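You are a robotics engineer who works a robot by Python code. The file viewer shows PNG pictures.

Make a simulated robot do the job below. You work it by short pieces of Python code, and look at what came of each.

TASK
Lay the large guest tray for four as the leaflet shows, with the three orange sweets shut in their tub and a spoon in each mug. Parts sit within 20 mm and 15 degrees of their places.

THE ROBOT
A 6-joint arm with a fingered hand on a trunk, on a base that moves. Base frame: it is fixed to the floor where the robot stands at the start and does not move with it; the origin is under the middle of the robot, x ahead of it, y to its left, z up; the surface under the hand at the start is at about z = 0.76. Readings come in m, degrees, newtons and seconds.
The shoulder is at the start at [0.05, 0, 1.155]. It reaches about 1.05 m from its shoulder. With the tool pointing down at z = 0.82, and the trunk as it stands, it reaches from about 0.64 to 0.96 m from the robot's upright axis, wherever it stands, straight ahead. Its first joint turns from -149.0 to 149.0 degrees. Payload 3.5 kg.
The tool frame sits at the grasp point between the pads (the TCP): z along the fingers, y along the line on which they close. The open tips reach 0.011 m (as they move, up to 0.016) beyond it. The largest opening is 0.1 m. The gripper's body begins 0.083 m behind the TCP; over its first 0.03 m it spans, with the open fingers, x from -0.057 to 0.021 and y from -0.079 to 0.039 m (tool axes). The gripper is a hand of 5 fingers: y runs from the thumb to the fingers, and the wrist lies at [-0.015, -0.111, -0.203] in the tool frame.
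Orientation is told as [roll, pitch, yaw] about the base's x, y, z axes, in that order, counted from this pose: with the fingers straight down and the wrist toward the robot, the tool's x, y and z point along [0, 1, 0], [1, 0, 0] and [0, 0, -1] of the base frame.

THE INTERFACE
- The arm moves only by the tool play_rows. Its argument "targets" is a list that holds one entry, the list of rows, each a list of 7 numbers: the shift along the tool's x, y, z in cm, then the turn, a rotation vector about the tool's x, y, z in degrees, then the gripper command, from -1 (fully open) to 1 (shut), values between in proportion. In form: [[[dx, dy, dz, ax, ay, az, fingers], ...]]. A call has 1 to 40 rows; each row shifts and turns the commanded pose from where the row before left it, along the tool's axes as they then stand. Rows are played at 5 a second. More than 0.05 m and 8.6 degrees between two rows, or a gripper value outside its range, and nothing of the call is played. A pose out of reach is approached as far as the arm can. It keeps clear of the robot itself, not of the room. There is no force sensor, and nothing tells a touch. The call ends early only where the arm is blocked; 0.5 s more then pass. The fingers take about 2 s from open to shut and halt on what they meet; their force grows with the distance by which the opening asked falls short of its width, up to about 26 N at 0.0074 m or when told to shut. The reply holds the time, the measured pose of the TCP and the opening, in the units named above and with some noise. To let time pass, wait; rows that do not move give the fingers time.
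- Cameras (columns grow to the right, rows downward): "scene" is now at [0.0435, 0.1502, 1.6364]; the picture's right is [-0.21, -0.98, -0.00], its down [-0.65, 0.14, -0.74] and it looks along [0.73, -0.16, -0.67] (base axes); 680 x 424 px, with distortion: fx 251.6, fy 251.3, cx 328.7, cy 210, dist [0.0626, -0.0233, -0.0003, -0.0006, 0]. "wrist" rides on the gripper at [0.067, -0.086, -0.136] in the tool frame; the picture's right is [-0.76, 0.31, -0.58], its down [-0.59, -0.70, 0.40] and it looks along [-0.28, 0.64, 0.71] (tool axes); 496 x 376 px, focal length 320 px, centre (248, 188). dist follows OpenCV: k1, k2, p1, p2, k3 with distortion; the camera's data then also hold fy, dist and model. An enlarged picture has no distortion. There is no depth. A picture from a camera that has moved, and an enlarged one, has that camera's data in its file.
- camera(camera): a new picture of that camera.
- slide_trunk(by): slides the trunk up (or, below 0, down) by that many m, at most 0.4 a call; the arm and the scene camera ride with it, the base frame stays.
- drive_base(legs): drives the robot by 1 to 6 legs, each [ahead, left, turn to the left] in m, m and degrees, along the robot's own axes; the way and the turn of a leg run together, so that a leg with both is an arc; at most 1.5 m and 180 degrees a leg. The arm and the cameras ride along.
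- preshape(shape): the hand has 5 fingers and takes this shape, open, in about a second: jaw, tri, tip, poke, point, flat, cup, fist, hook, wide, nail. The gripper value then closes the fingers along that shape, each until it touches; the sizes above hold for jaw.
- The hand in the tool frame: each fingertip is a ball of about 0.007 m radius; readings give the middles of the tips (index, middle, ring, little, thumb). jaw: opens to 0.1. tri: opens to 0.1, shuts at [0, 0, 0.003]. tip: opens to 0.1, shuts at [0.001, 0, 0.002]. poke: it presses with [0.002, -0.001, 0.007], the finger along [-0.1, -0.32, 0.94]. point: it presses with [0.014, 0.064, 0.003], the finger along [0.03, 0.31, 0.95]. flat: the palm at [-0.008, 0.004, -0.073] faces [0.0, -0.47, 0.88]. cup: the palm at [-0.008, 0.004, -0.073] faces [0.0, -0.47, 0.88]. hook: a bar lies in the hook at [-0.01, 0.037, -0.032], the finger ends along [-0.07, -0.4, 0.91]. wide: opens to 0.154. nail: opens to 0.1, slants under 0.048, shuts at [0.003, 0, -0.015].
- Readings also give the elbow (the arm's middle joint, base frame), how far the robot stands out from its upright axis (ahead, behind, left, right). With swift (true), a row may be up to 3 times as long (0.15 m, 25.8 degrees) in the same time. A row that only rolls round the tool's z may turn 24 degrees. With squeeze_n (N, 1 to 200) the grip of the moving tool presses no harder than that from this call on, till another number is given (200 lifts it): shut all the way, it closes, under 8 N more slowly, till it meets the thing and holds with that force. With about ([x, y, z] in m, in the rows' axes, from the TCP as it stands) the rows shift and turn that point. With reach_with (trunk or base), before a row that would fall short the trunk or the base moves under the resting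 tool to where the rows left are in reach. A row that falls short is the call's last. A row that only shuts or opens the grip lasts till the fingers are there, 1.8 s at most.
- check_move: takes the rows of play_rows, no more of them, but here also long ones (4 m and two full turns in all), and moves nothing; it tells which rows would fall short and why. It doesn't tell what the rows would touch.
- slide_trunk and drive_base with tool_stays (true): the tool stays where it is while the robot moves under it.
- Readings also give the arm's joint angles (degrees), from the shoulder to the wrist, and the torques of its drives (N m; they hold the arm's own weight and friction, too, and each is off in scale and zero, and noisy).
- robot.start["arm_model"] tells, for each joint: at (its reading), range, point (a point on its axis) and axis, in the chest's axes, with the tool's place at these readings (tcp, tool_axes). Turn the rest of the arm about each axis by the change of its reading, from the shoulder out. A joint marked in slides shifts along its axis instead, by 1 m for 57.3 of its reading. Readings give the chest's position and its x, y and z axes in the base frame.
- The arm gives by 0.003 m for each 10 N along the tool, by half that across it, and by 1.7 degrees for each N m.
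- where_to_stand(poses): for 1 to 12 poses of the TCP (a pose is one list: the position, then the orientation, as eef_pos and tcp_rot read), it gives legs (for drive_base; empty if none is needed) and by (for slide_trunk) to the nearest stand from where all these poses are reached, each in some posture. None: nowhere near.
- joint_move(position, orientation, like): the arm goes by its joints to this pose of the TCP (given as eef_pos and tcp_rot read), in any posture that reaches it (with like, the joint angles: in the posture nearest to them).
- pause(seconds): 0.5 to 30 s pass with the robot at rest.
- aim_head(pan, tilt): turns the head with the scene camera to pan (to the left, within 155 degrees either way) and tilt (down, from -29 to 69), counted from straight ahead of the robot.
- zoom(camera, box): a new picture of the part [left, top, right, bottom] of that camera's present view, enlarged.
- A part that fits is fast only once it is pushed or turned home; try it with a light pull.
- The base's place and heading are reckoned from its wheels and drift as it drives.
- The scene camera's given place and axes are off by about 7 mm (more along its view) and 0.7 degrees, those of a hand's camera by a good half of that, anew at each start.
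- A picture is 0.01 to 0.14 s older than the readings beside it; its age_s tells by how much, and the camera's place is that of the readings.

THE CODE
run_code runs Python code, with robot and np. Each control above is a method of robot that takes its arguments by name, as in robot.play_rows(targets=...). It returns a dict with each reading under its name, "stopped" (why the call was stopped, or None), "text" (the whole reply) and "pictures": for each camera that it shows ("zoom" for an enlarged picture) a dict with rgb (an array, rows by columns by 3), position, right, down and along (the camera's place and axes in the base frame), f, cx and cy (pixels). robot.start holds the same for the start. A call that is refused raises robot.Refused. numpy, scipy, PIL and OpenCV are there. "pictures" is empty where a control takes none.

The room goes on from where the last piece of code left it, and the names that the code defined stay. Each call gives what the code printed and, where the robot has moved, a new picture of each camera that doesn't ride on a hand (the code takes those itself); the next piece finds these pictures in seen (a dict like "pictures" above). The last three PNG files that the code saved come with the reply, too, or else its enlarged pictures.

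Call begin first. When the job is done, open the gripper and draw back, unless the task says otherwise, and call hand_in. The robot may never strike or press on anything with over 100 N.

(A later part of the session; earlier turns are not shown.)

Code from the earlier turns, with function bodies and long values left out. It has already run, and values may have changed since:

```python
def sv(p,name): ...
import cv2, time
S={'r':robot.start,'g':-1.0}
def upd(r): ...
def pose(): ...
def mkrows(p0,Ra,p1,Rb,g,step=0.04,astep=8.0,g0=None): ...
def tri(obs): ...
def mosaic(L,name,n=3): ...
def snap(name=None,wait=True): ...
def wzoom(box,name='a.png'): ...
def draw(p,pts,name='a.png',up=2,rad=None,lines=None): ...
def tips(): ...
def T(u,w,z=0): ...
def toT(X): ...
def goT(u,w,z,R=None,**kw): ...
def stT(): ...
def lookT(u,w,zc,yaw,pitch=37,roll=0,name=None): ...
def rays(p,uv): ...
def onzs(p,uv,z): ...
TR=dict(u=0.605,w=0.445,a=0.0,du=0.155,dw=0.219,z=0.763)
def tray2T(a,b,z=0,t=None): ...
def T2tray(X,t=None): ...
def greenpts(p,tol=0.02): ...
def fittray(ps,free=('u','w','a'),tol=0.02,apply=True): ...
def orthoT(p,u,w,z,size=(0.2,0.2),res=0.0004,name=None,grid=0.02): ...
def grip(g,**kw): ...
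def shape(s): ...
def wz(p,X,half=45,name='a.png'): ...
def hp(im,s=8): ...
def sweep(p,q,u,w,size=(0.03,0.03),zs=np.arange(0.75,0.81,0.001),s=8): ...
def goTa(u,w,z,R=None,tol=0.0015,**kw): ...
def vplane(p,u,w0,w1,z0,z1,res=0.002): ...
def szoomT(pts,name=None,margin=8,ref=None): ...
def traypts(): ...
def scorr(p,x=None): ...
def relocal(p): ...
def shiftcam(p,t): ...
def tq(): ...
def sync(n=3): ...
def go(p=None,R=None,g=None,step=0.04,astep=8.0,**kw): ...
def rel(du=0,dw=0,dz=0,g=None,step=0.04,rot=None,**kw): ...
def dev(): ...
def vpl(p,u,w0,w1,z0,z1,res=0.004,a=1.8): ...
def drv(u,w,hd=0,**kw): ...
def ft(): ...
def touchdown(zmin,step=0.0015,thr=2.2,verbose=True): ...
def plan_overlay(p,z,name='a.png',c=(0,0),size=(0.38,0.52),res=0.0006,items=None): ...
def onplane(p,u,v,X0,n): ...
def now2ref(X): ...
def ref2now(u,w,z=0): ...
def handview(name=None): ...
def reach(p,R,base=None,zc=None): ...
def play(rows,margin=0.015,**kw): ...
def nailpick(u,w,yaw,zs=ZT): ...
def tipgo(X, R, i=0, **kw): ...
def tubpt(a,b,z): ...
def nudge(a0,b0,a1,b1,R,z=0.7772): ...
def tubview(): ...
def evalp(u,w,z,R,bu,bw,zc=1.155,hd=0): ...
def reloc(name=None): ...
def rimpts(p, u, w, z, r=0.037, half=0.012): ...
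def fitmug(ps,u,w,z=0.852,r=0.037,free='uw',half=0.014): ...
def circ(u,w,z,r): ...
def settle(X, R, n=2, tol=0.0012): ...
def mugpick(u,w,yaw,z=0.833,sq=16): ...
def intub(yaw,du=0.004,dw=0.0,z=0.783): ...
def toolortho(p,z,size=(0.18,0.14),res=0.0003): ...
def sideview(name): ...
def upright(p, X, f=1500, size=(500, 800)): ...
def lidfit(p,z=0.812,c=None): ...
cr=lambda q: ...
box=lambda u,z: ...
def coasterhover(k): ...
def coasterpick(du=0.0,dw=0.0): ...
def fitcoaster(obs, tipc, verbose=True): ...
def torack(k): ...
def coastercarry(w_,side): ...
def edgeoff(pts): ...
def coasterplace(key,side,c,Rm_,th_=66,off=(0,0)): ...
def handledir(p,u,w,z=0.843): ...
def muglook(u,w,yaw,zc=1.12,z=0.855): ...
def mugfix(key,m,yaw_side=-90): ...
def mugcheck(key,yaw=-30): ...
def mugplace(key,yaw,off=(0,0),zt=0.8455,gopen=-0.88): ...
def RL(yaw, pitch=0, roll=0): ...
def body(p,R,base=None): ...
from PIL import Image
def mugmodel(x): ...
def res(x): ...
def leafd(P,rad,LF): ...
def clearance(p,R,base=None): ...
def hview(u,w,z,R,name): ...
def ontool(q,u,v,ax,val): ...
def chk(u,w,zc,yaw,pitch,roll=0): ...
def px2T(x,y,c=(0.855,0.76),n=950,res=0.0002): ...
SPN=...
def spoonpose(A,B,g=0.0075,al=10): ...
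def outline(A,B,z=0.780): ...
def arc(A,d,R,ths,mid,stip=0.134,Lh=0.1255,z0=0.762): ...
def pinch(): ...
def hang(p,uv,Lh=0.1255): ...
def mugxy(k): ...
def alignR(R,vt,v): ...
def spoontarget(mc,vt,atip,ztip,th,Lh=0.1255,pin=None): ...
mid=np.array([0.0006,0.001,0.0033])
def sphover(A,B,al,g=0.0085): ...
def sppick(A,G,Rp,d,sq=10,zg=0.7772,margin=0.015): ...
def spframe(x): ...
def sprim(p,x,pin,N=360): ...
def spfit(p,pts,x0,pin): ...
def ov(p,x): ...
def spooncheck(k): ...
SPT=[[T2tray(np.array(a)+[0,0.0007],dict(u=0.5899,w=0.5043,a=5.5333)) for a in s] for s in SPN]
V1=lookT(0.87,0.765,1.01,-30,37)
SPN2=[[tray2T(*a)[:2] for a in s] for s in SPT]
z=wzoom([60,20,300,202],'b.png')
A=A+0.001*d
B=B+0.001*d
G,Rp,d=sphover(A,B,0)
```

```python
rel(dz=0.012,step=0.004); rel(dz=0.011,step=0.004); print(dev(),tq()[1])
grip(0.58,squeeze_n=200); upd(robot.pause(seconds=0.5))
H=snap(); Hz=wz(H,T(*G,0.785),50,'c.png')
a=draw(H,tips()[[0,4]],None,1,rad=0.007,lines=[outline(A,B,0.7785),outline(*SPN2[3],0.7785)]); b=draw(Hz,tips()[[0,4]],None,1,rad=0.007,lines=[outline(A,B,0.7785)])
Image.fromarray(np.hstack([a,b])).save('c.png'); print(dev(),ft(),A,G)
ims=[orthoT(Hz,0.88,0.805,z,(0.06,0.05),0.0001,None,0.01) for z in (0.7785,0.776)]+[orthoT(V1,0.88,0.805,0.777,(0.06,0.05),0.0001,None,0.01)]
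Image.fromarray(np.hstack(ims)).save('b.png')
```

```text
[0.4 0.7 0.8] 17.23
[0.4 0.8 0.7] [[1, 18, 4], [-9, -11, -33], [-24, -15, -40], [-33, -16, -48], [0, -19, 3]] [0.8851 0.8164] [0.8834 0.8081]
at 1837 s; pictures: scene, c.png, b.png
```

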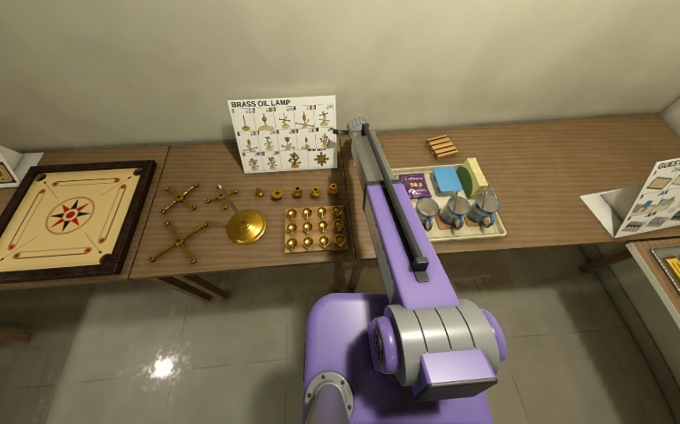

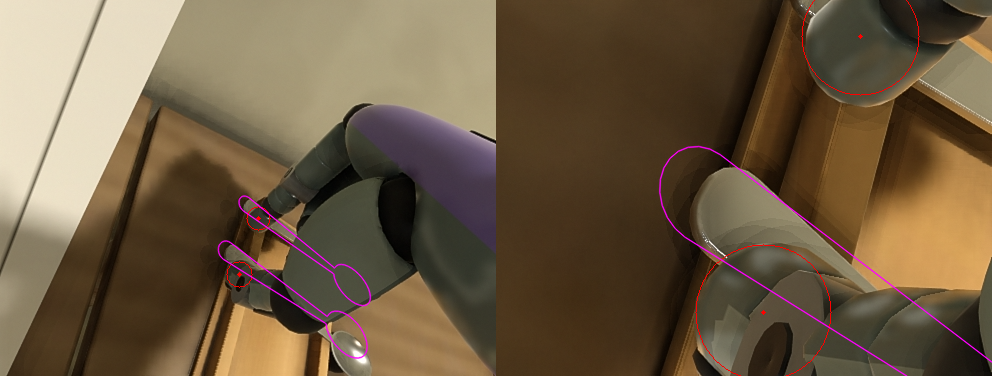

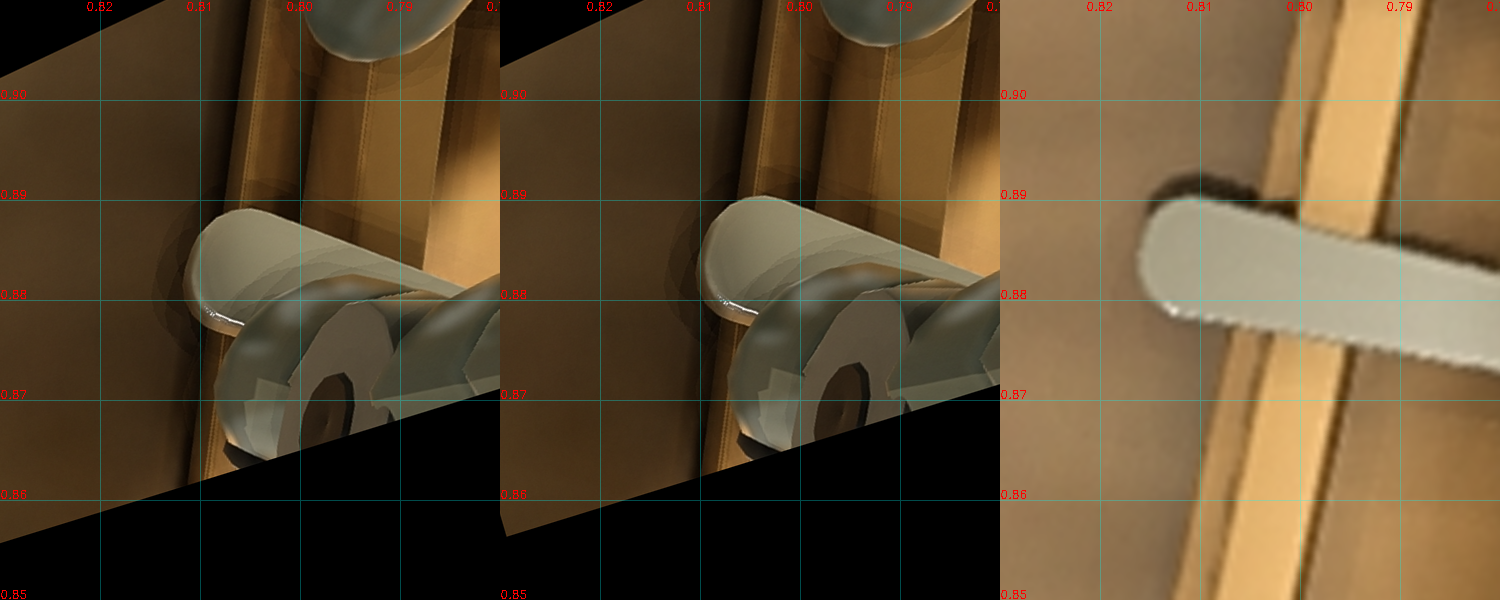

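```python
rel(dz=0.04,step=0.01); rel(dw=-0.06,dz=0.04,step=0.02)
V1=lookT(0.87,0.78,1.01,-30,37)
z=wzoom([60,20,340,232],'b.png')
orthoT(z,0.87,0.755,0.7785,(0.17,0.19),0.0002,'a.png',0.02);
```

```text
at 1842 s; pictures: scene, b.png, a.png
```

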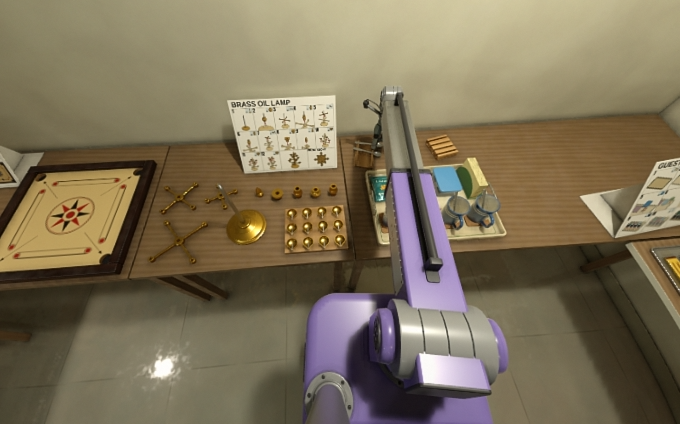

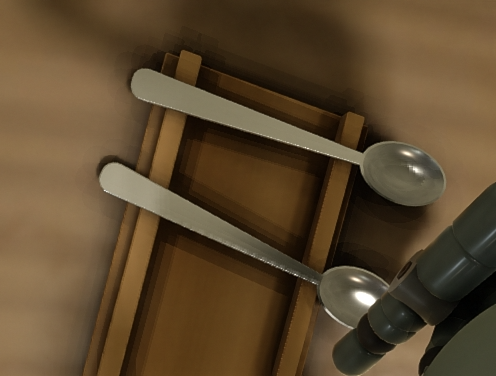

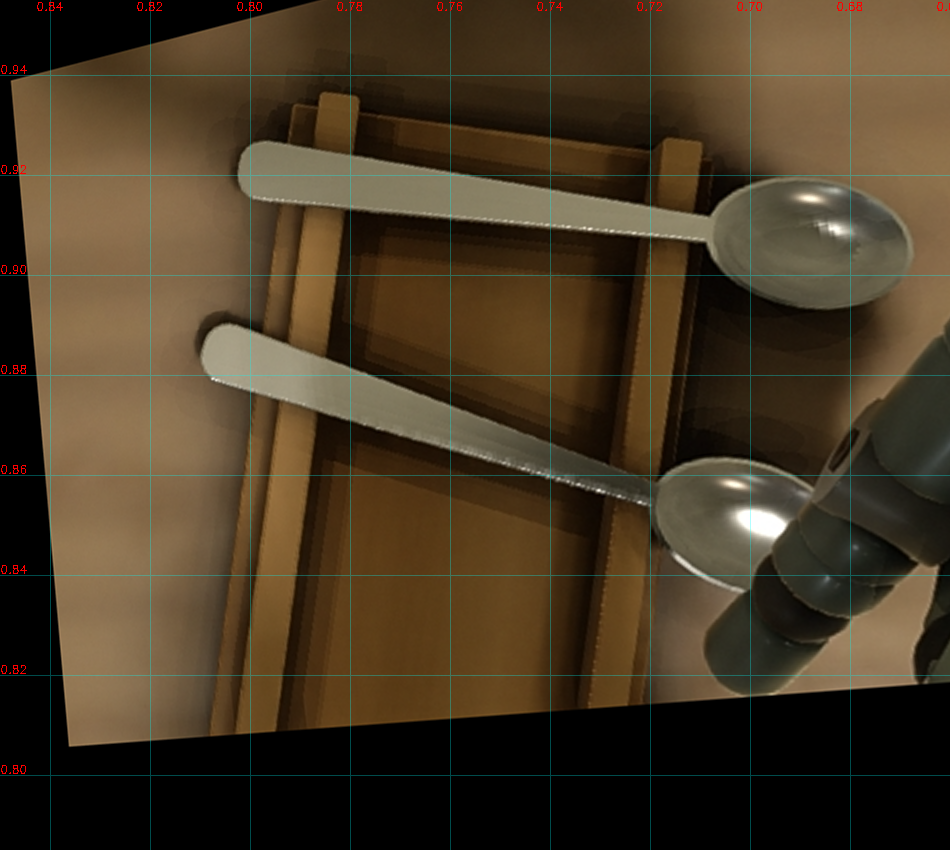

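```python
def dirv(a): return np.array([np.cos(np.radians(a)),np.sin(np.radians(a))])
A=np.array([0.8854,0.8098]); d=dirv(-107.8); B=A+0.134*d
A4=np.array([0.9212,0.8024]); d4=dirv(-97.2); B4=A4+0.134*d4
for al in [-15,-10,-5,0,5]:
    G4=A4+0.007*d4; R=RL(-7.2,0,-al); print(al,[(reach(T(*G4,z),R),clearance(T(*G4,z),R)) for z in (0.78,0.84)])
G=A+0.007*d; Rp=RL(-13,0,-5)
def sphover2(A,B,G,Rp,margin=0.015):
    tipgo([G[0]-0.02,G[1]-0.04,0.90],Rp,step=0.03); tipgo([*G,0.85],Rp,step=0.02); tipgo([*G,0.805],Rp,step=0.012); settle(T(*G,0.80)-Rp@mid,Rp)
    H=snap(); Hz=wz(H,T(*G,0.785),50,'c.png')
    a=draw(H,tips()[[0,4]],None,1,rad=0.007,lines=[outline(A,B,0.7785)]); b=draw(Hz,tips()[[0,4]],None,1,rad=0.007,lines=[outline(A,B,0.7785)])
    Image.fromarray(np.hstack([a,b])).save('c.png'); print(dev(),ft(),clearance(*pose()),toT(tips()[[0,4]]))
sphover2(A,B,G,Rp)
```

```text
-15 [((0.775, 33.8), (0.05, 0.007)), ((0.758, 38.0), (0.072, 0.007))]
-10 [((0.776, 34.5), (0.037, 0.007)), ((0.76, 38.8), (0.061, 0.007))]
-5 [((0.777, 35.6), (0.026, 0.007)), ((0.762, 39.9), (0.052, 0.007))]
0 [((0.78, 37.1), (0.014, 0.007)), ((0.764, 41.3), (0.042, 0.007))]
5 [((0.783, 38.9), (0.004, 0.005)), ((0.768, 43.0), (0.034, 0.005))]
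[-0.2 -1.7 -0.1] [[1, 18, 4], [-9, -11, -32], [-24, -15, -40], [-33, -16, -48], [0, -19, 3]] (0.038, 0.043) [[0.8994 0.7976 0.799 ]
 [0.8631 0.8058 0.7999]]
at 1850 s; pictures: scene, c.png
```

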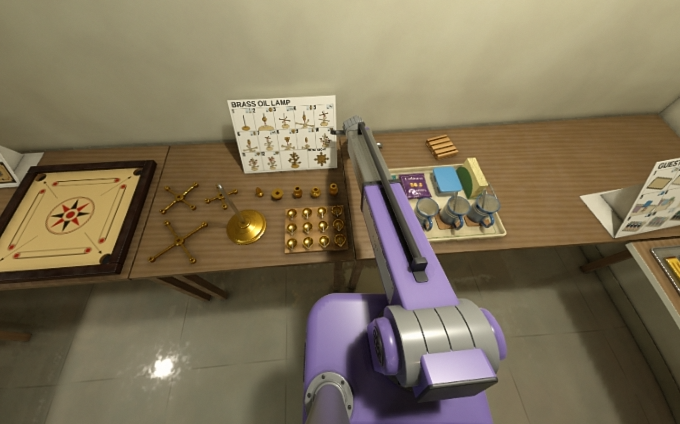

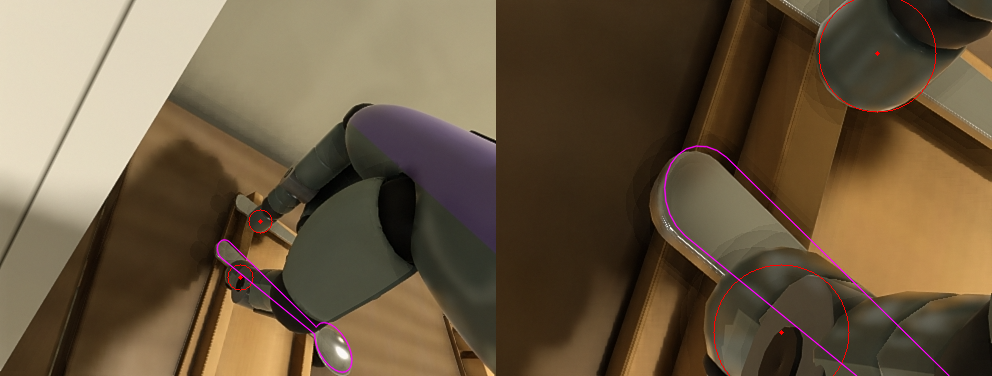

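```python
def footprint(G,name='b.png'):
    H=snap(); Hz=wz(H,T(*G,0.785),60,'c.png'); F=np.array(S['r']['fingertips'])[[0,4]]
    tp=toT(Hz['tp']+F@Hz['tR'].T); ims=[]
    for z in (0.7785,0.776):
        im=orthoT(Hz,G[0],G[1]-0.002,z,(0.07,0.05),0.0001,None,0.01)
        for t in tp: cv2.circle(im,(int(250-(t[1]-G[1]+0.002)/0.0001),int(350-(t[0]-G[0])/0.0001)),70,(255,0,255),1)
        ims.append(im)
    Image.fromarray(np.hstack(ims)).save(name); print(tp,dev())
footprint(G)
```

```text
[[0.8994 0.7976 0.799 ]
 [0.8631 0.8058 0.7999]] [-0.2 -1.7 -0.1]
at 1851 s; pictures: scene, c.png, b.png
```

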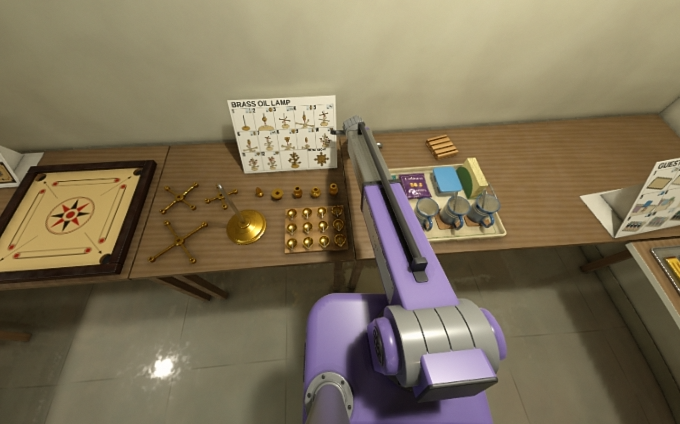

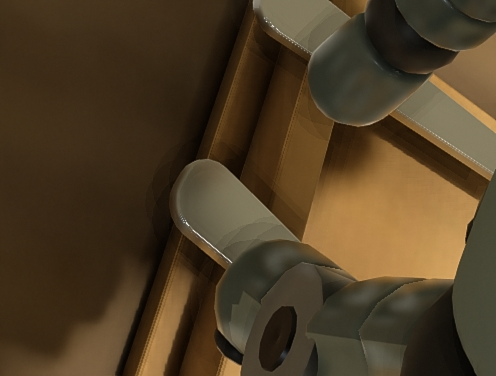

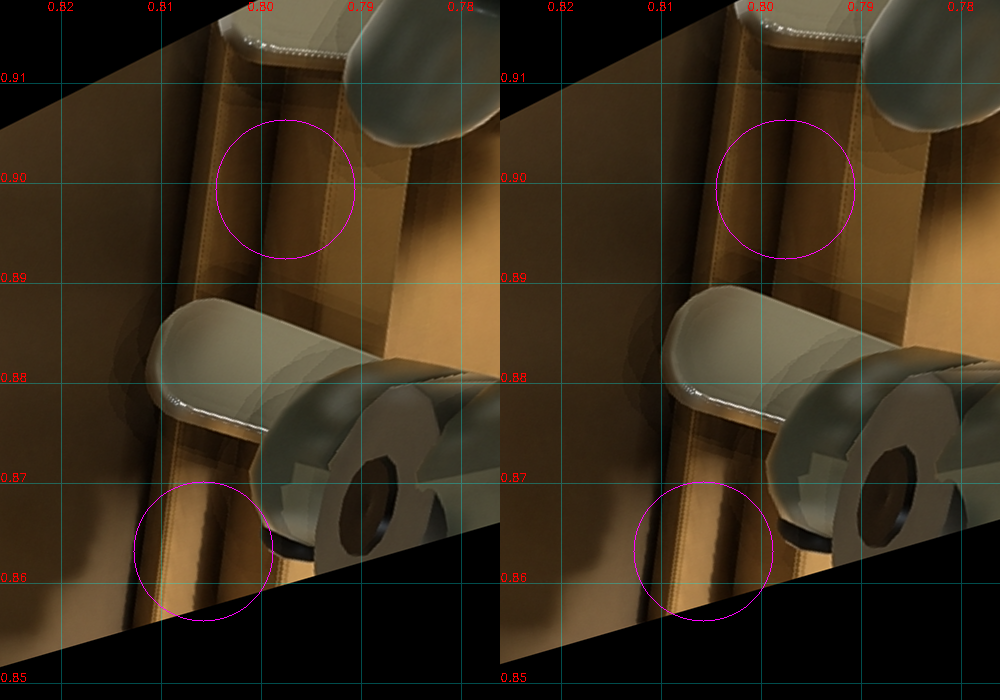

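```python
rel(dw=0.002,du=0.0003); rel(dz=-0.012,step=0.004); upd(robot.pause(seconds=0.5)); print(toT(tips()[[0,4]]),dev())
zt=toT(S['c'][0])[2]-0.0112
hit=touchdown(zt,step=0.00185,thr=2.5); upd(robot.pause(seconds=0.5)); print(hit,toT(tips()[[0,4]]),dev())
h=snap(); a=wz(h,T(*G,0.777),60,'c.png')
```

```text
[[0.9003 0.7998 0.7872]
 [0.864  0.808  0.7881]] [ 0.4 -1.5  0.1]
z 0.7895 dev [-0.   0.3 -0.2] dT2 0.1 dT6 -0.01
z 0.7876 dev [ 1.9 -1.6  0.4] dT2 0.3 dT6 -0.06
z 0.7858 dev [ 1.6 -0.5  0.6] dT2 0.2 dT6 -0.07
z 0.7839 dev [ 1.6 -0.2  1. ] dT2 -0.1 dT6 -0.03
z 0.7821 dev [ 1.1 -1.3 -0.4] dT2 0.6 dT6 0.02
z 0.7802 dev [1.6 1.1 0.2] dT2 0.2 dT6 0.04
False [[0.9014 0.8023 0.7762]
 [0.8651 0.8105 0.7771]] [1.5 1.1 0.2]
at 1857 s; pictures: scene, c.png
```

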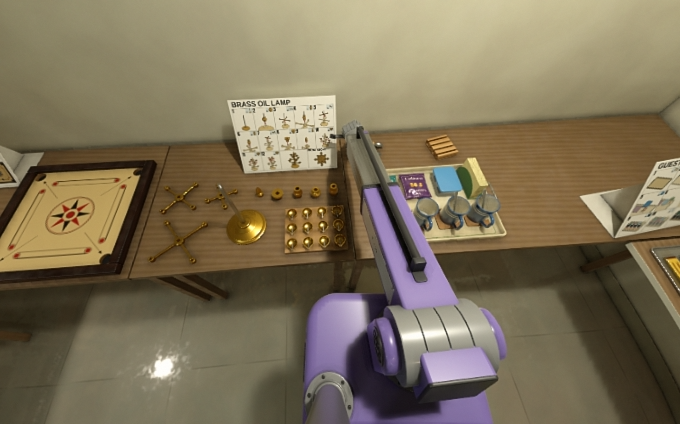

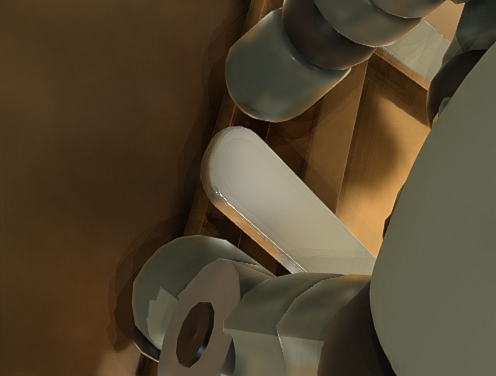

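```python
def spgrip(A,G,Rp,d,sq=10,margin=0.015):
    play([[0,0,0,0,0,0,1.0]],squeeze_n=sq,margin=margin); h=snap(); b=wz(h,T(*G,0.777),60,'b.png'); print(ft(),S['r']['opening'])
    F=np.array(S['r']['fingertips']); gap=np.linalg.norm(F[0]-F[4])-0.014; print('gap',gap)
    if gap<0.005: return False
    rel(dz=0.008,step=0.002,margin=margin); rel(dz=0.012,step=0.003,margin=margin); h1=snap()
    F=np.array(S['r']['fingertips']); gap=np.linalg.norm(F[0]-F[4])-0.014; print('gap',gap)
    if gap<0.001: sv(h1,'a.png'); return False
    arc(A,d,Rp,np.arange(20,72,3),mid); h2=snap(); rel(dz=0.04,step=0.006); h3=snap(); print(ft(),S['r']['opening'])
    mosaic([h1,h2,h3],'a.png',3); return h3
h3=spgrip(A,G,Rp,d)
```

```text
[[0, 13, 3], [-8, -14, -42], [-23, -21, -52], [-32, -19, -61], [0, -9, 1]] 0.0094
gap 0.008462635642328352
gap 0.00841294268943728
[[2, 4, 1], [-8, -15, -47], [-23, -19, -55], [-32, -18, -62], [0, -5, 3]] 0.0
at 1870 s; pictures: scene, b.png, a.png
```

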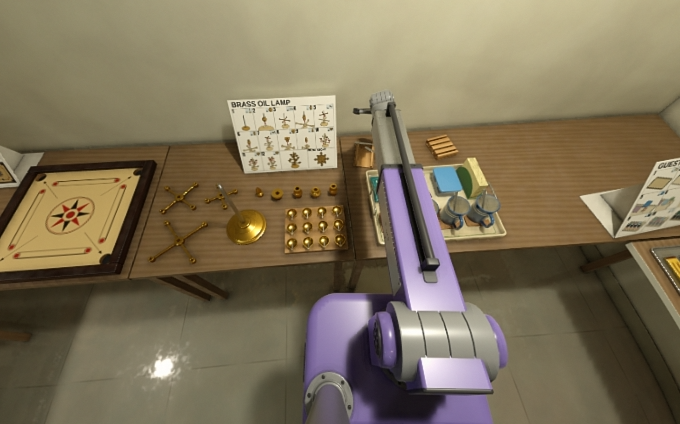

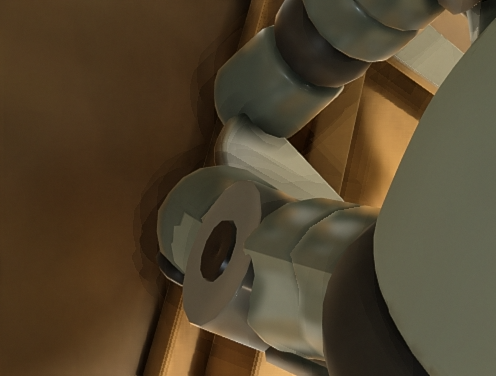

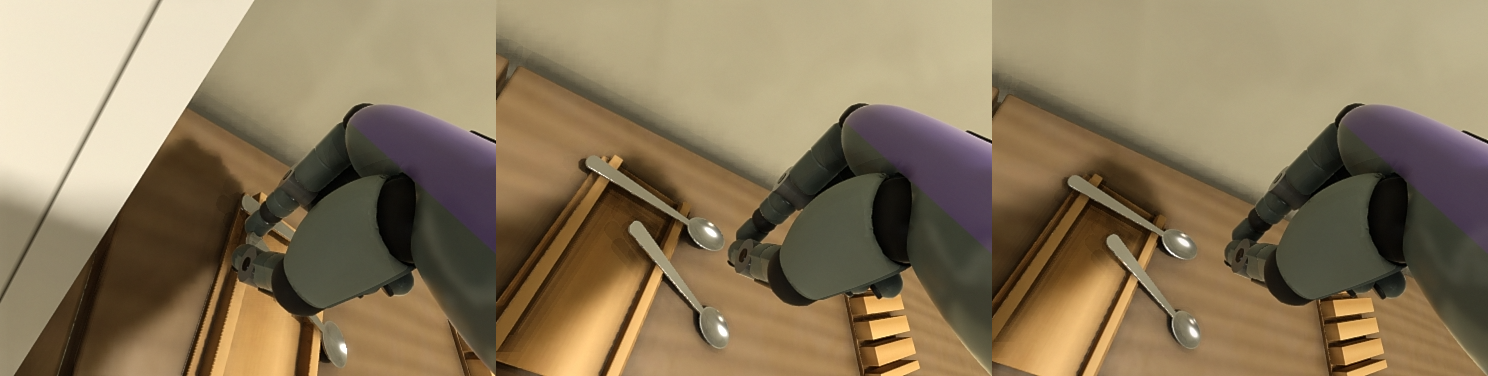

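```python
Vb=h3; Vbz=wzoom([60,150,260,370],'c.png')
grip(0.58,squeeze_n=200)
rel(dz=0.02)
V1=lookT(0.85,0.72,1.02,-30,37)
V1z=wzoom([40,20,340,247],'b.png')
```

```text
at 1874 s; pictures: scene, c.png, b.png
```

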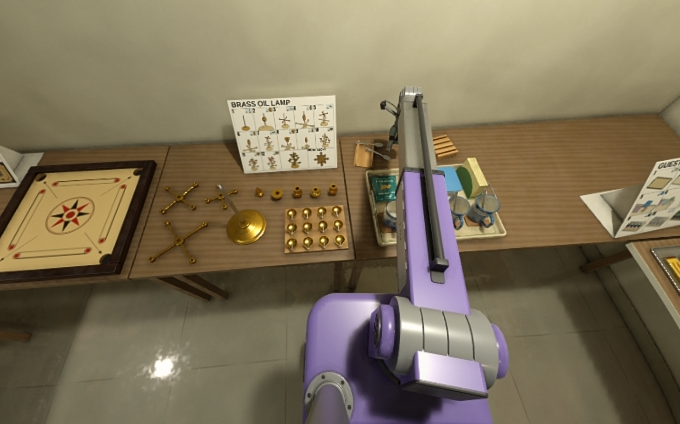

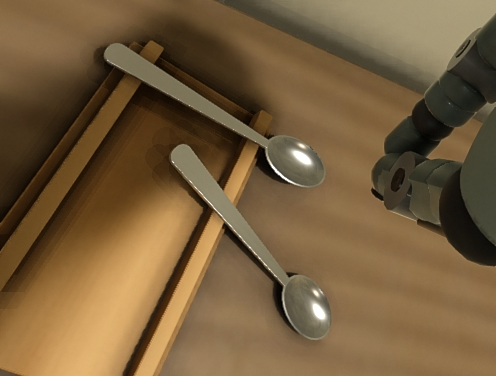

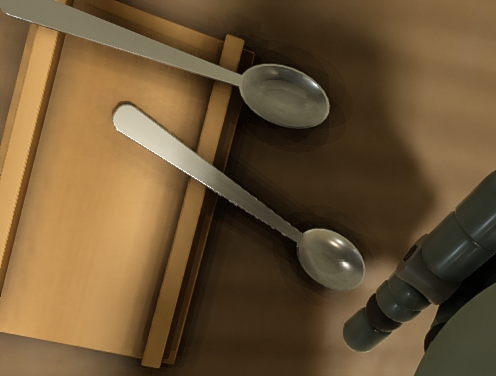

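```python
P={}
for nm,a,b in [('end',(182,156),(126,117)),('neck',(286,281),(301,239)),('bowlc',(306,307),(331,259)),('neck4',(268,144),(242,81)),('bowl4',(295,161),(285,96))]:
    X,e=tri([(Vbz,*a),(V1z,*b)]); P[nm]=toT(X); print(nm,toT(X),e)
v=P['neck']-P['end']; print(np.linalg.norm(v),np.degrees(np.arctan2(v[1],v[0])),np.degrees(np.arcsin(v[2]/np.linalg.norm(v))))
ims=[orthoT(p,0.87,0.74,0.785,(0.08,0.08),0.00015,None,0.01) for p in (V1z,Vbz)]
Image.fromarray(np.hstack(ims)).save('a.png')
```

```text
end [0.8821 0.7519 0.7834] [0.0009, 0.0009]
neck [0.8434 0.6711 0.7678] [0.0001, 0.0001]
bowlc [0.8349 0.6534 0.7638] [0.0006, 0.0006]
neck4 [0.9081 0.708  0.7772] [0.0003, 0.0003]
bowl4 [0.906  0.6882 0.7753] [0.0003, 0.0003]
0.09094332198912912 -115.57773240630515 -9.903167969815403
at 1874 s; pictures: a.png
```

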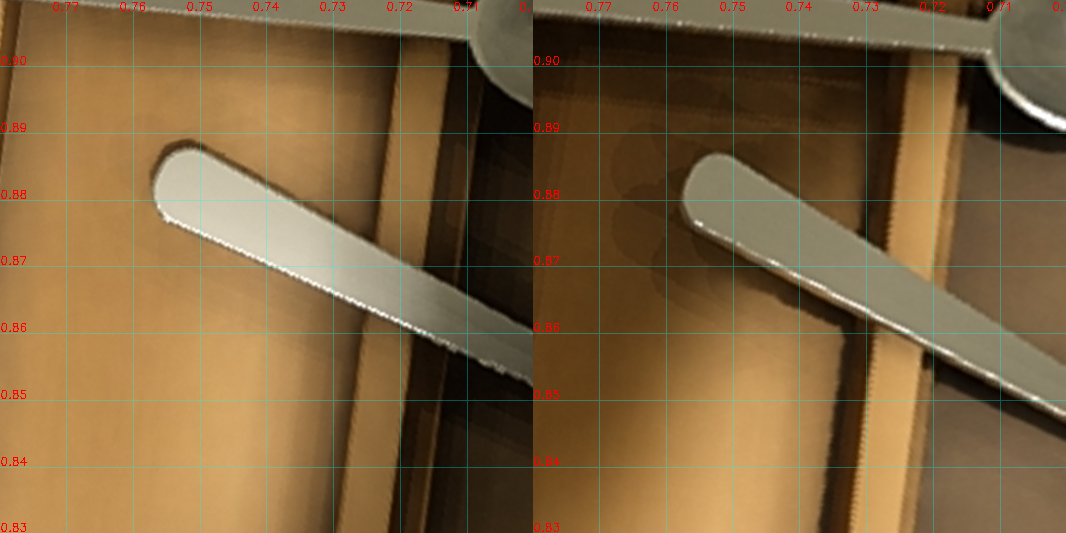

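```python
d=dirv(-115.6); A=P['end'][:2]-0.0055*d; B=A+0.132*d
G=A+0.014*d; Rp=RL(-25.6,0,-10); print([(reach(T(*G,z),Rp),clearance(T(*G,z),Rp)) for z in (0.78,0.84)])
tipgo([G[0]-0.01,G[1]-0.03,0.88],Rp,step=0.03); tipgo([*G,0.84],Rp,step=0.02); tipgo([*G,0.803],Rp,step=0.012); upd(robot.pause(seconds=0.5))
def footprint(G,zs,name='b.png'):
    H=snap(); Hz=wz(H,T(*G,zs[0]+0.005),60,'c.png'); F=np.array(S['r']['fingertips'])[[0,4]]
    tp=toT(Hz['tp']+F@Hz['tR'].T); ims=[]
    for z in zs:
        im=orthoT(Hz,G[0],G[1],z,(0.07,0.05),0.0001,None,0.01)
        for t in tp: cv2.circle(im,(int(250-(t[1]-G[1])/0.0001),int(350-(t[0]-G[0])/0.0001)),70,(255,0,255),1)
        ims.append(im)
    ims.append(orthoT(V1z,G[0],G[1],zs[0],(0.07,0.05),0.0001,None,0.01))
    Image.fromarray(np.hstack(ims)).save(name); print(tp,dev())
footprint(G,(0.784,0.782))
```

```text
[((0.761, 48.9), (0.019, 0.05)), ((0.745, 52.5), (0.044, 0.05))]
[[0.8925 0.7369 0.8012]
 [0.8613 0.7525 0.802 ]] [ 0.2  0.1 -1.7]
at 1879 s; pictures: scene, c.png, b.png
```

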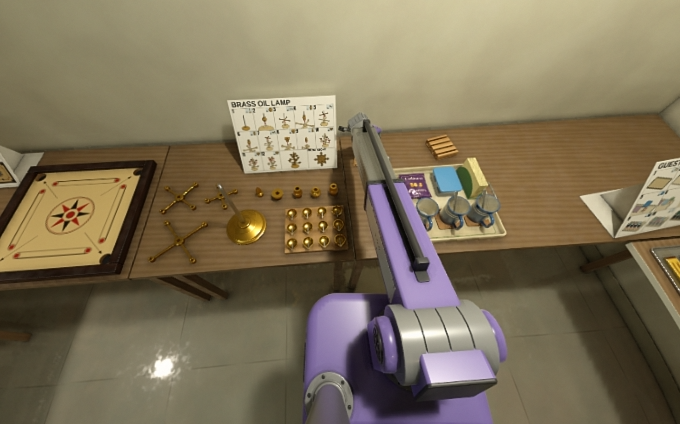

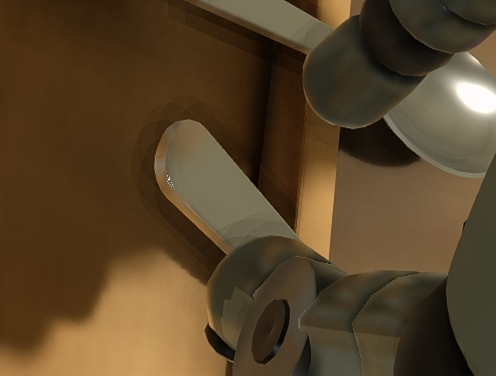

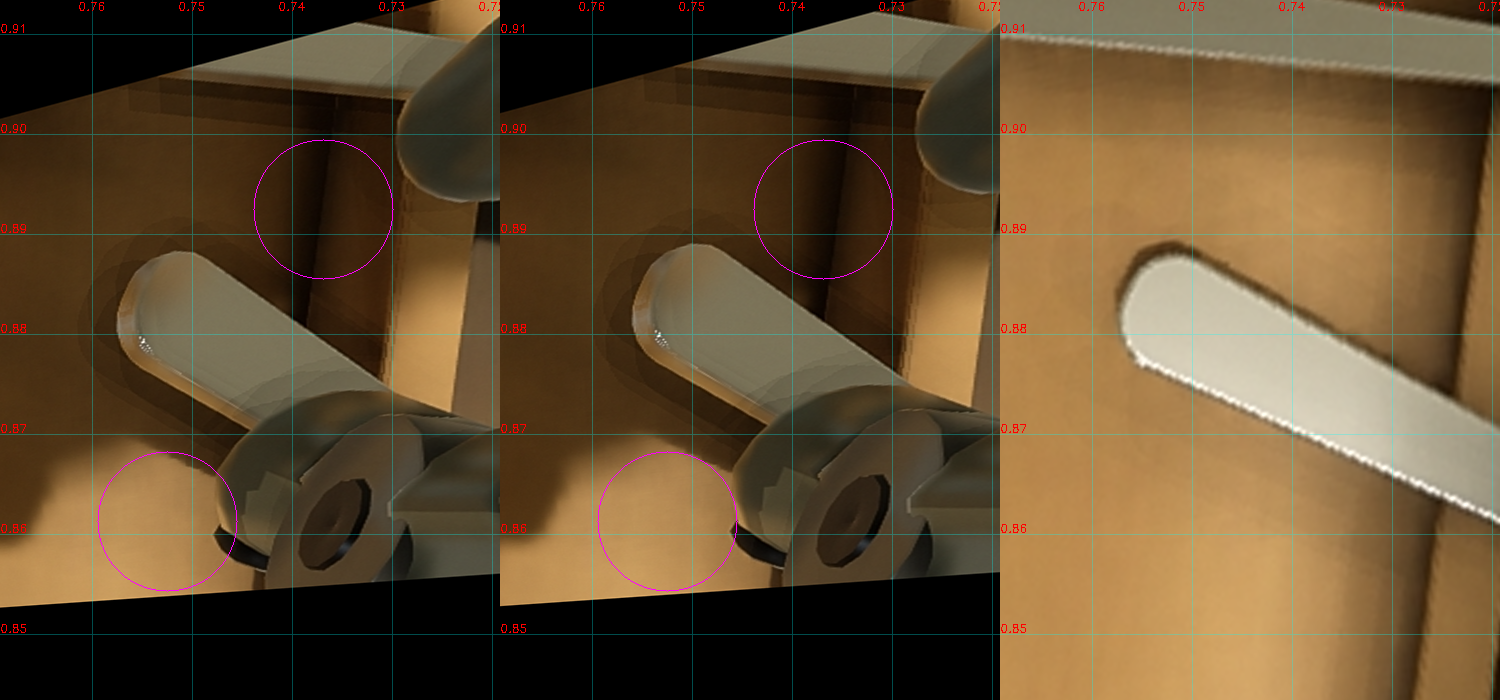

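```python
rel(dz=-0.012,step=0.004); zt=toT(S['c'][0])[2]-0.0093
hit=touchdown(zt,step=0.0023,thr=2.5); upd(robot.pause(seconds=0.5)); print(hit,toT(tips()[[0,4]]),dev())
h=snap(); a=wz(h,T(*G,0.781),60,'c.png')
def gapn():
    F=np.array(S['r']['fingertips']); return round(float(np.linalg.norm(F[0]-F[4])-0.014),4)
if not hit:
    grip(1,squeeze_n=10); h=snap(); b=wz(h,T(*G,0.781),60,'c.png'); print(ft(),gapn()); mosaic([a,b],'b.png',2)
    if gapn()>0.005:
        arc(A,d,Rp,np.arange(10,26,1.5),mid,stip=0.132,Lh=0.120,z0=0.7625); h1=snap('a.png'); print(ft(),gapn())
```

```text
z 0.7921 dev [ 1.2  1.1 -0.5] dT2 0.3 dT6 -0.05
z 0.7898 dev [ 1.1  1.1 -0.7] dT2 0.2 dT6 0.02
z 0.7875 dev [ 1.2 -0.1 -0.7] dT2 -0.6 dT6 0.03
z 0.7852 dev [ 1.1  0.6 -1.5] dT2 0.3 dT6 -0.04
False [[0.8933 0.7374 0.7803]
 [0.8622 0.753  0.7811]] [ 1.1  0.6 -1.4]
[[2, 12, 3], [-8, -13, -37], [-24, -18, -45], [-32, -17, -54], [1, -9, 2]] 0.0073
[[2, 12, 3], [-8, -15, -49], [-23, -19, -55], [-32, -18, -63], [1, -7, 3]] 0.0053
at 1889 s; pictures: scene, c.png, b.png, a.png
```

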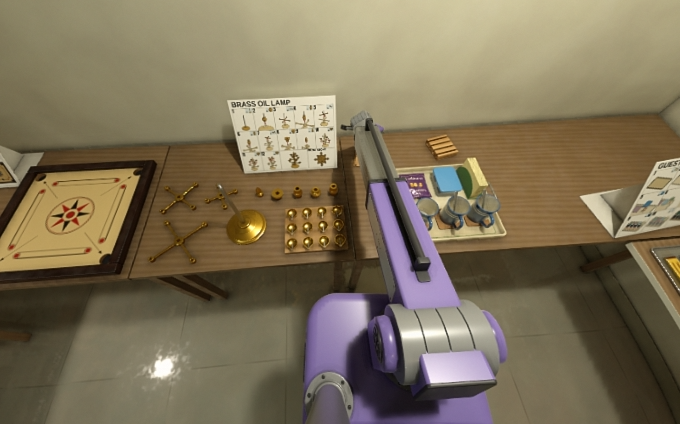

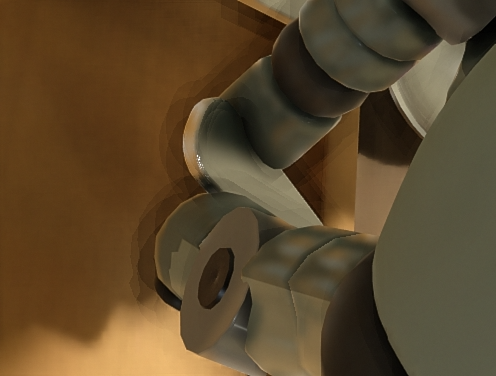

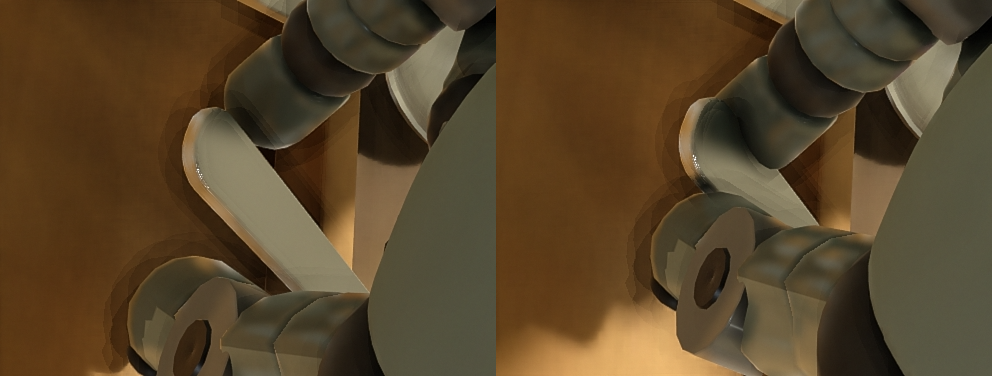

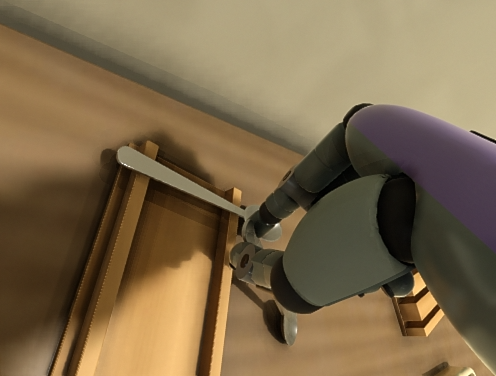

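```python
z=wzoom([220,205,340,355],'b.png'); z2=wzoom([215,205,295,266],'c.png'); print(ft(),gapn())
```

```text
[[2, 12, 3], [-8, -15, -49], [-23, -19, -55], [-32, -18, -63], [1, -7, 3]] 0.0053
at 1889 s; pictures: b.png, c.png
```

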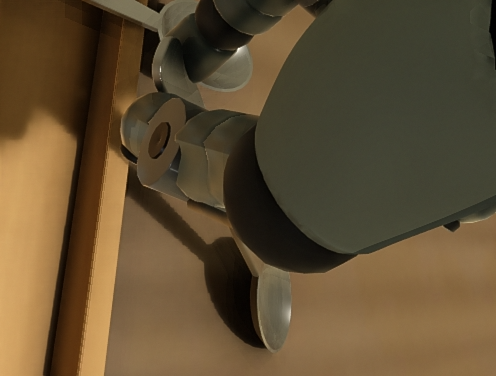

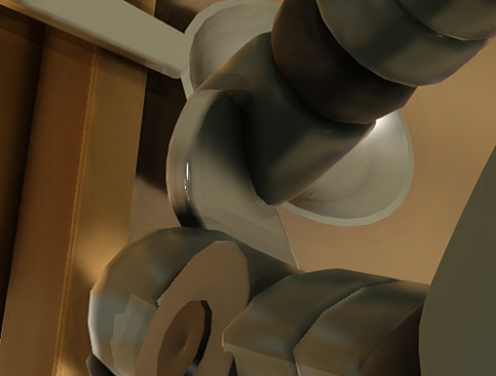

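```python
def arc2(A,d,yaw,r0,ths,stip,Lh,z0,th0,lift=0.0):
    p0,Ra=S['c']; rows=[]
    for i,th in enumerate(ths):
        t=np.radians(th); R=RL(yaw,0,r0+th-th0)
        X=T(*(A+(stip-Lh*np.cos(t))*d),z0+Lh*np.sin(t)+lift*(i+1)/len(ths))-R@mid
        rows+=mkrows(p0,Ra,X,R,S['g'],0.02,8); p0,Ra=X,R
    return play(rows)
arc2(A,d,-25.6,-10,np.arange(27,68,2.5),0.132,0.120,0.7625,25,lift=0.008); print(ft(),gapn())
rel(dz=0.04,step=0.008); print(ft(),gapn())
h=snap('a.png',wait=False); print(stT())
```

```text
[[1, 13, 3], [-8, -15, -49], [-23, -19, -55], [-32, -18, -63], [1, -8, 3]] 0.0069
[[1, 13, 3], [-8, -15, -49], [-23, -19, -55], [-32, -18, -63], [1, -8, 3]] 0.0069
T [0.8475 0.6777 0.9241] rpy [ 31.8  -0.2 -25.5] open 0.0069 J [11.7, 79.2, 0.0, 10.1, 25.1, -36.2, 11.3] stop None t 1894.2
None
at 1894 s; pictures: scene, a.png
```

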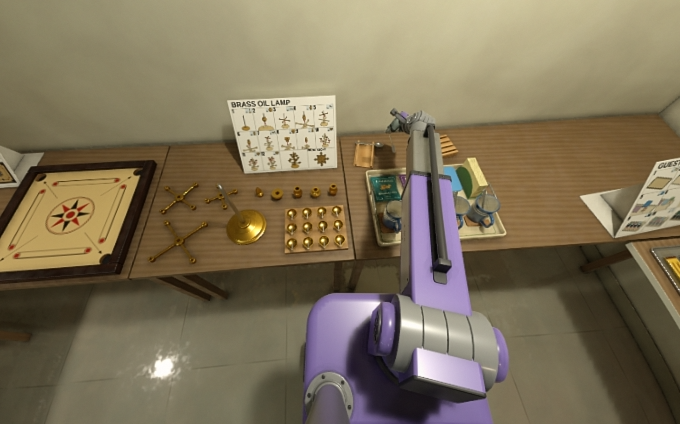

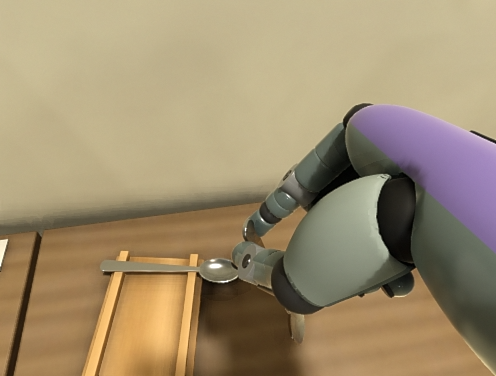

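```python
rel(dz=0.11,step=0.015)
goT(0.79,0.45,1.04,RL(-45,0,32),step=0.018,astep=4)
r=drv(-0.14,0.70,0); print(gapn())
q=reloc('z.png')
mc=mugxy('c2')
goT(mc[0]+0.035,mc[1],1.02,RL(TR['a']-90,0,33),step=0.015,astep=4)
h=snap(); draw(h,None,'a.png',2,lines=[circ(*mc,0.867,0.0376)]); z=wzoom([250,285,350,361],'b.png'); print(stT(),ft())
```

```text
base T [-0.1423  0.6945] 0.10000000000000142 None
0.007
{'u': 0.5916, 'w': 0.5091, 'a': 5.9054, 'du': 0.1539, 'dw': 0.2191, 'z': 0.7681} far/near/left/right [110 533 336   0] med 0.00051
T [0.5479 0.5573 1.0199] rpy [ 33.    0.1 -84. ] open 0.0145 J [4.9, 86.8, 0.0, 1.7, -38.5, -54.7, 104.1] stop None t 1905.9
None [[1, 15, 3], [-8, -15, -49], [-23, -19, -55], [-32, -18, -63], [2, -5, 2]]
at 1906 s; pictures: scene, z.png, a.png, b.png
```

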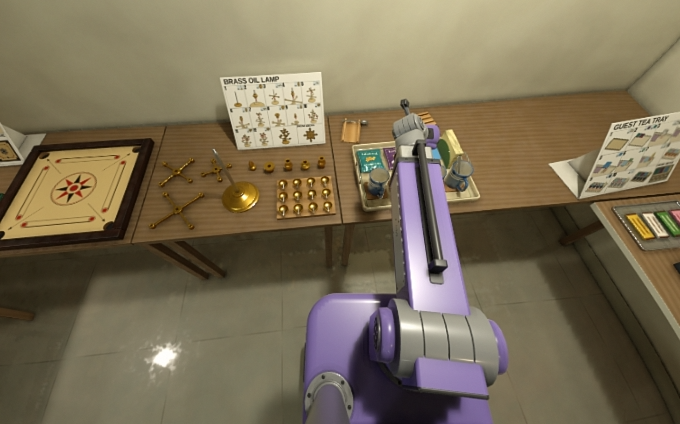

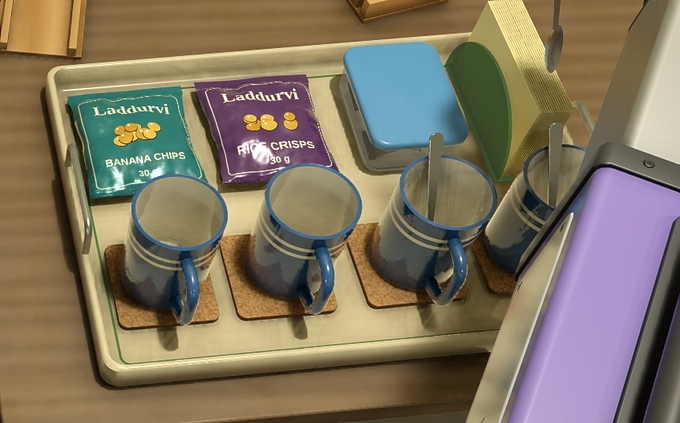

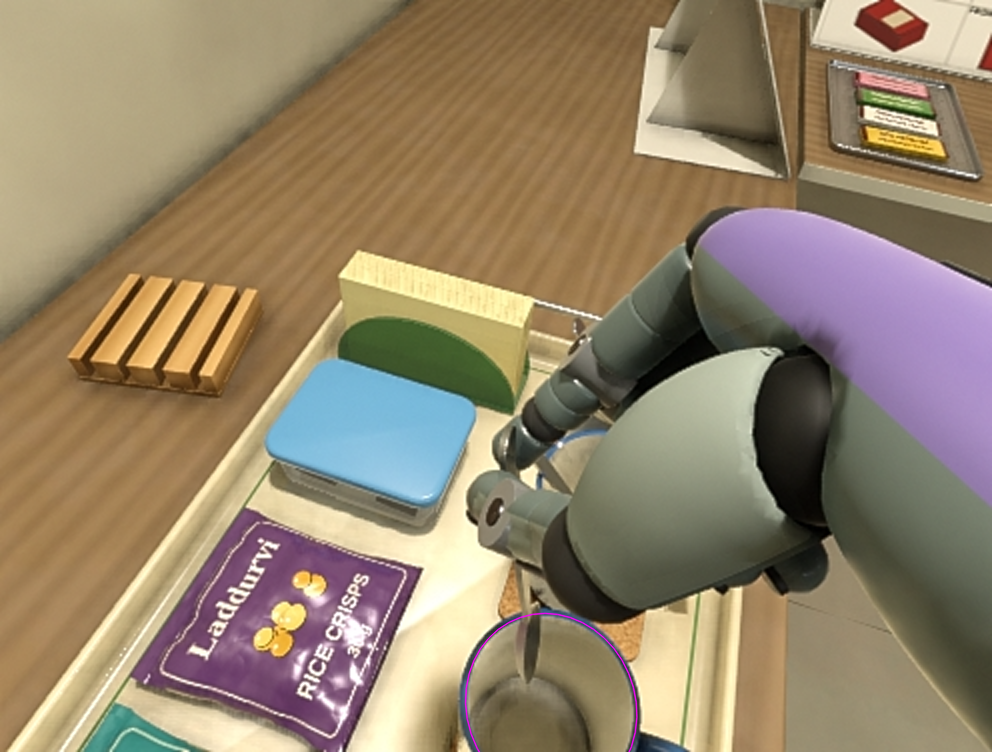

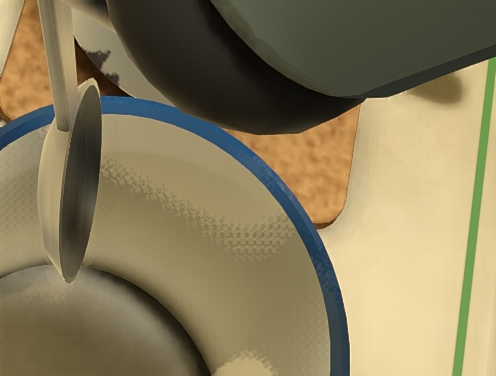

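```python
pin=pinch(); print(pin)
x=spfit(z,[(68,282),(60,250),(60,210),(65,160),(75,115),(92,79),(100,100),(101,150),(96,200),(84,250)],[45,-1,1,0.1255],pin)
m=fitmug([h],mc[0],mc[1],0.867,0.0376,half=0.006); print(mc)
```

```text
[0.0016 0.0048 0.0025]
[45.5941 -2.6128 -2.5706  0.1258] [1.5 0.2 0.5 0.9 2.1 1.2 0.5 0.1 0.5 2.5 0.3]
mug [0.5136 0.557  0.867  0.0376] [37] med 0.00022
[0.5138 0.556 ]
at 1906 s; pictures: a.png
```

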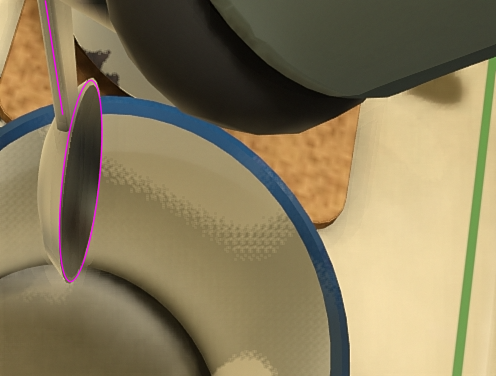

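```python
mc=(mc+np.array(m[:2]))/2; Lh=0.120
vt=spframe([46,-2.6,0])[0]
go(*spoontarget(mc,vt,-0.018,0.89,68,Lh,pin=pin),step=0.005,astep=2.5); h1=snap()
go(*spoontarget(mc,vt,-0.020,0.83,68,Lh,pin=pin),step=0.006); h2=snap(wait=False)
go(*spoontarget(mc,vt,-0.023,0.795,65,Lh,pin=pin),step=0.005); print(stT(),dev(),ft())
z=wzoom([200,230,360,350],'b.png')
Image.fromarray(np.hstack([ov(p,[45.6,-2.6,-2.6,0.1258]) for p in (h1,h2,z)])).save('a.png')
```

```text
T [0.5388 0.5646 0.904 ] rpy [ 19.1  -2.6 -83.6] open 0.0152 J [2.7, 77.0, 0.0, 4.2, -43.0, -59.2, 103.9] stop None t 1912.8
None [ 0.4  0.7 -1.4] [[1, 14, 3], [-8, -15, -49], [-23, -19, -55], [-32, -18, -63], [1, -5, 1]]
at 1913 s; pictures: scene, b.png, a.png
```

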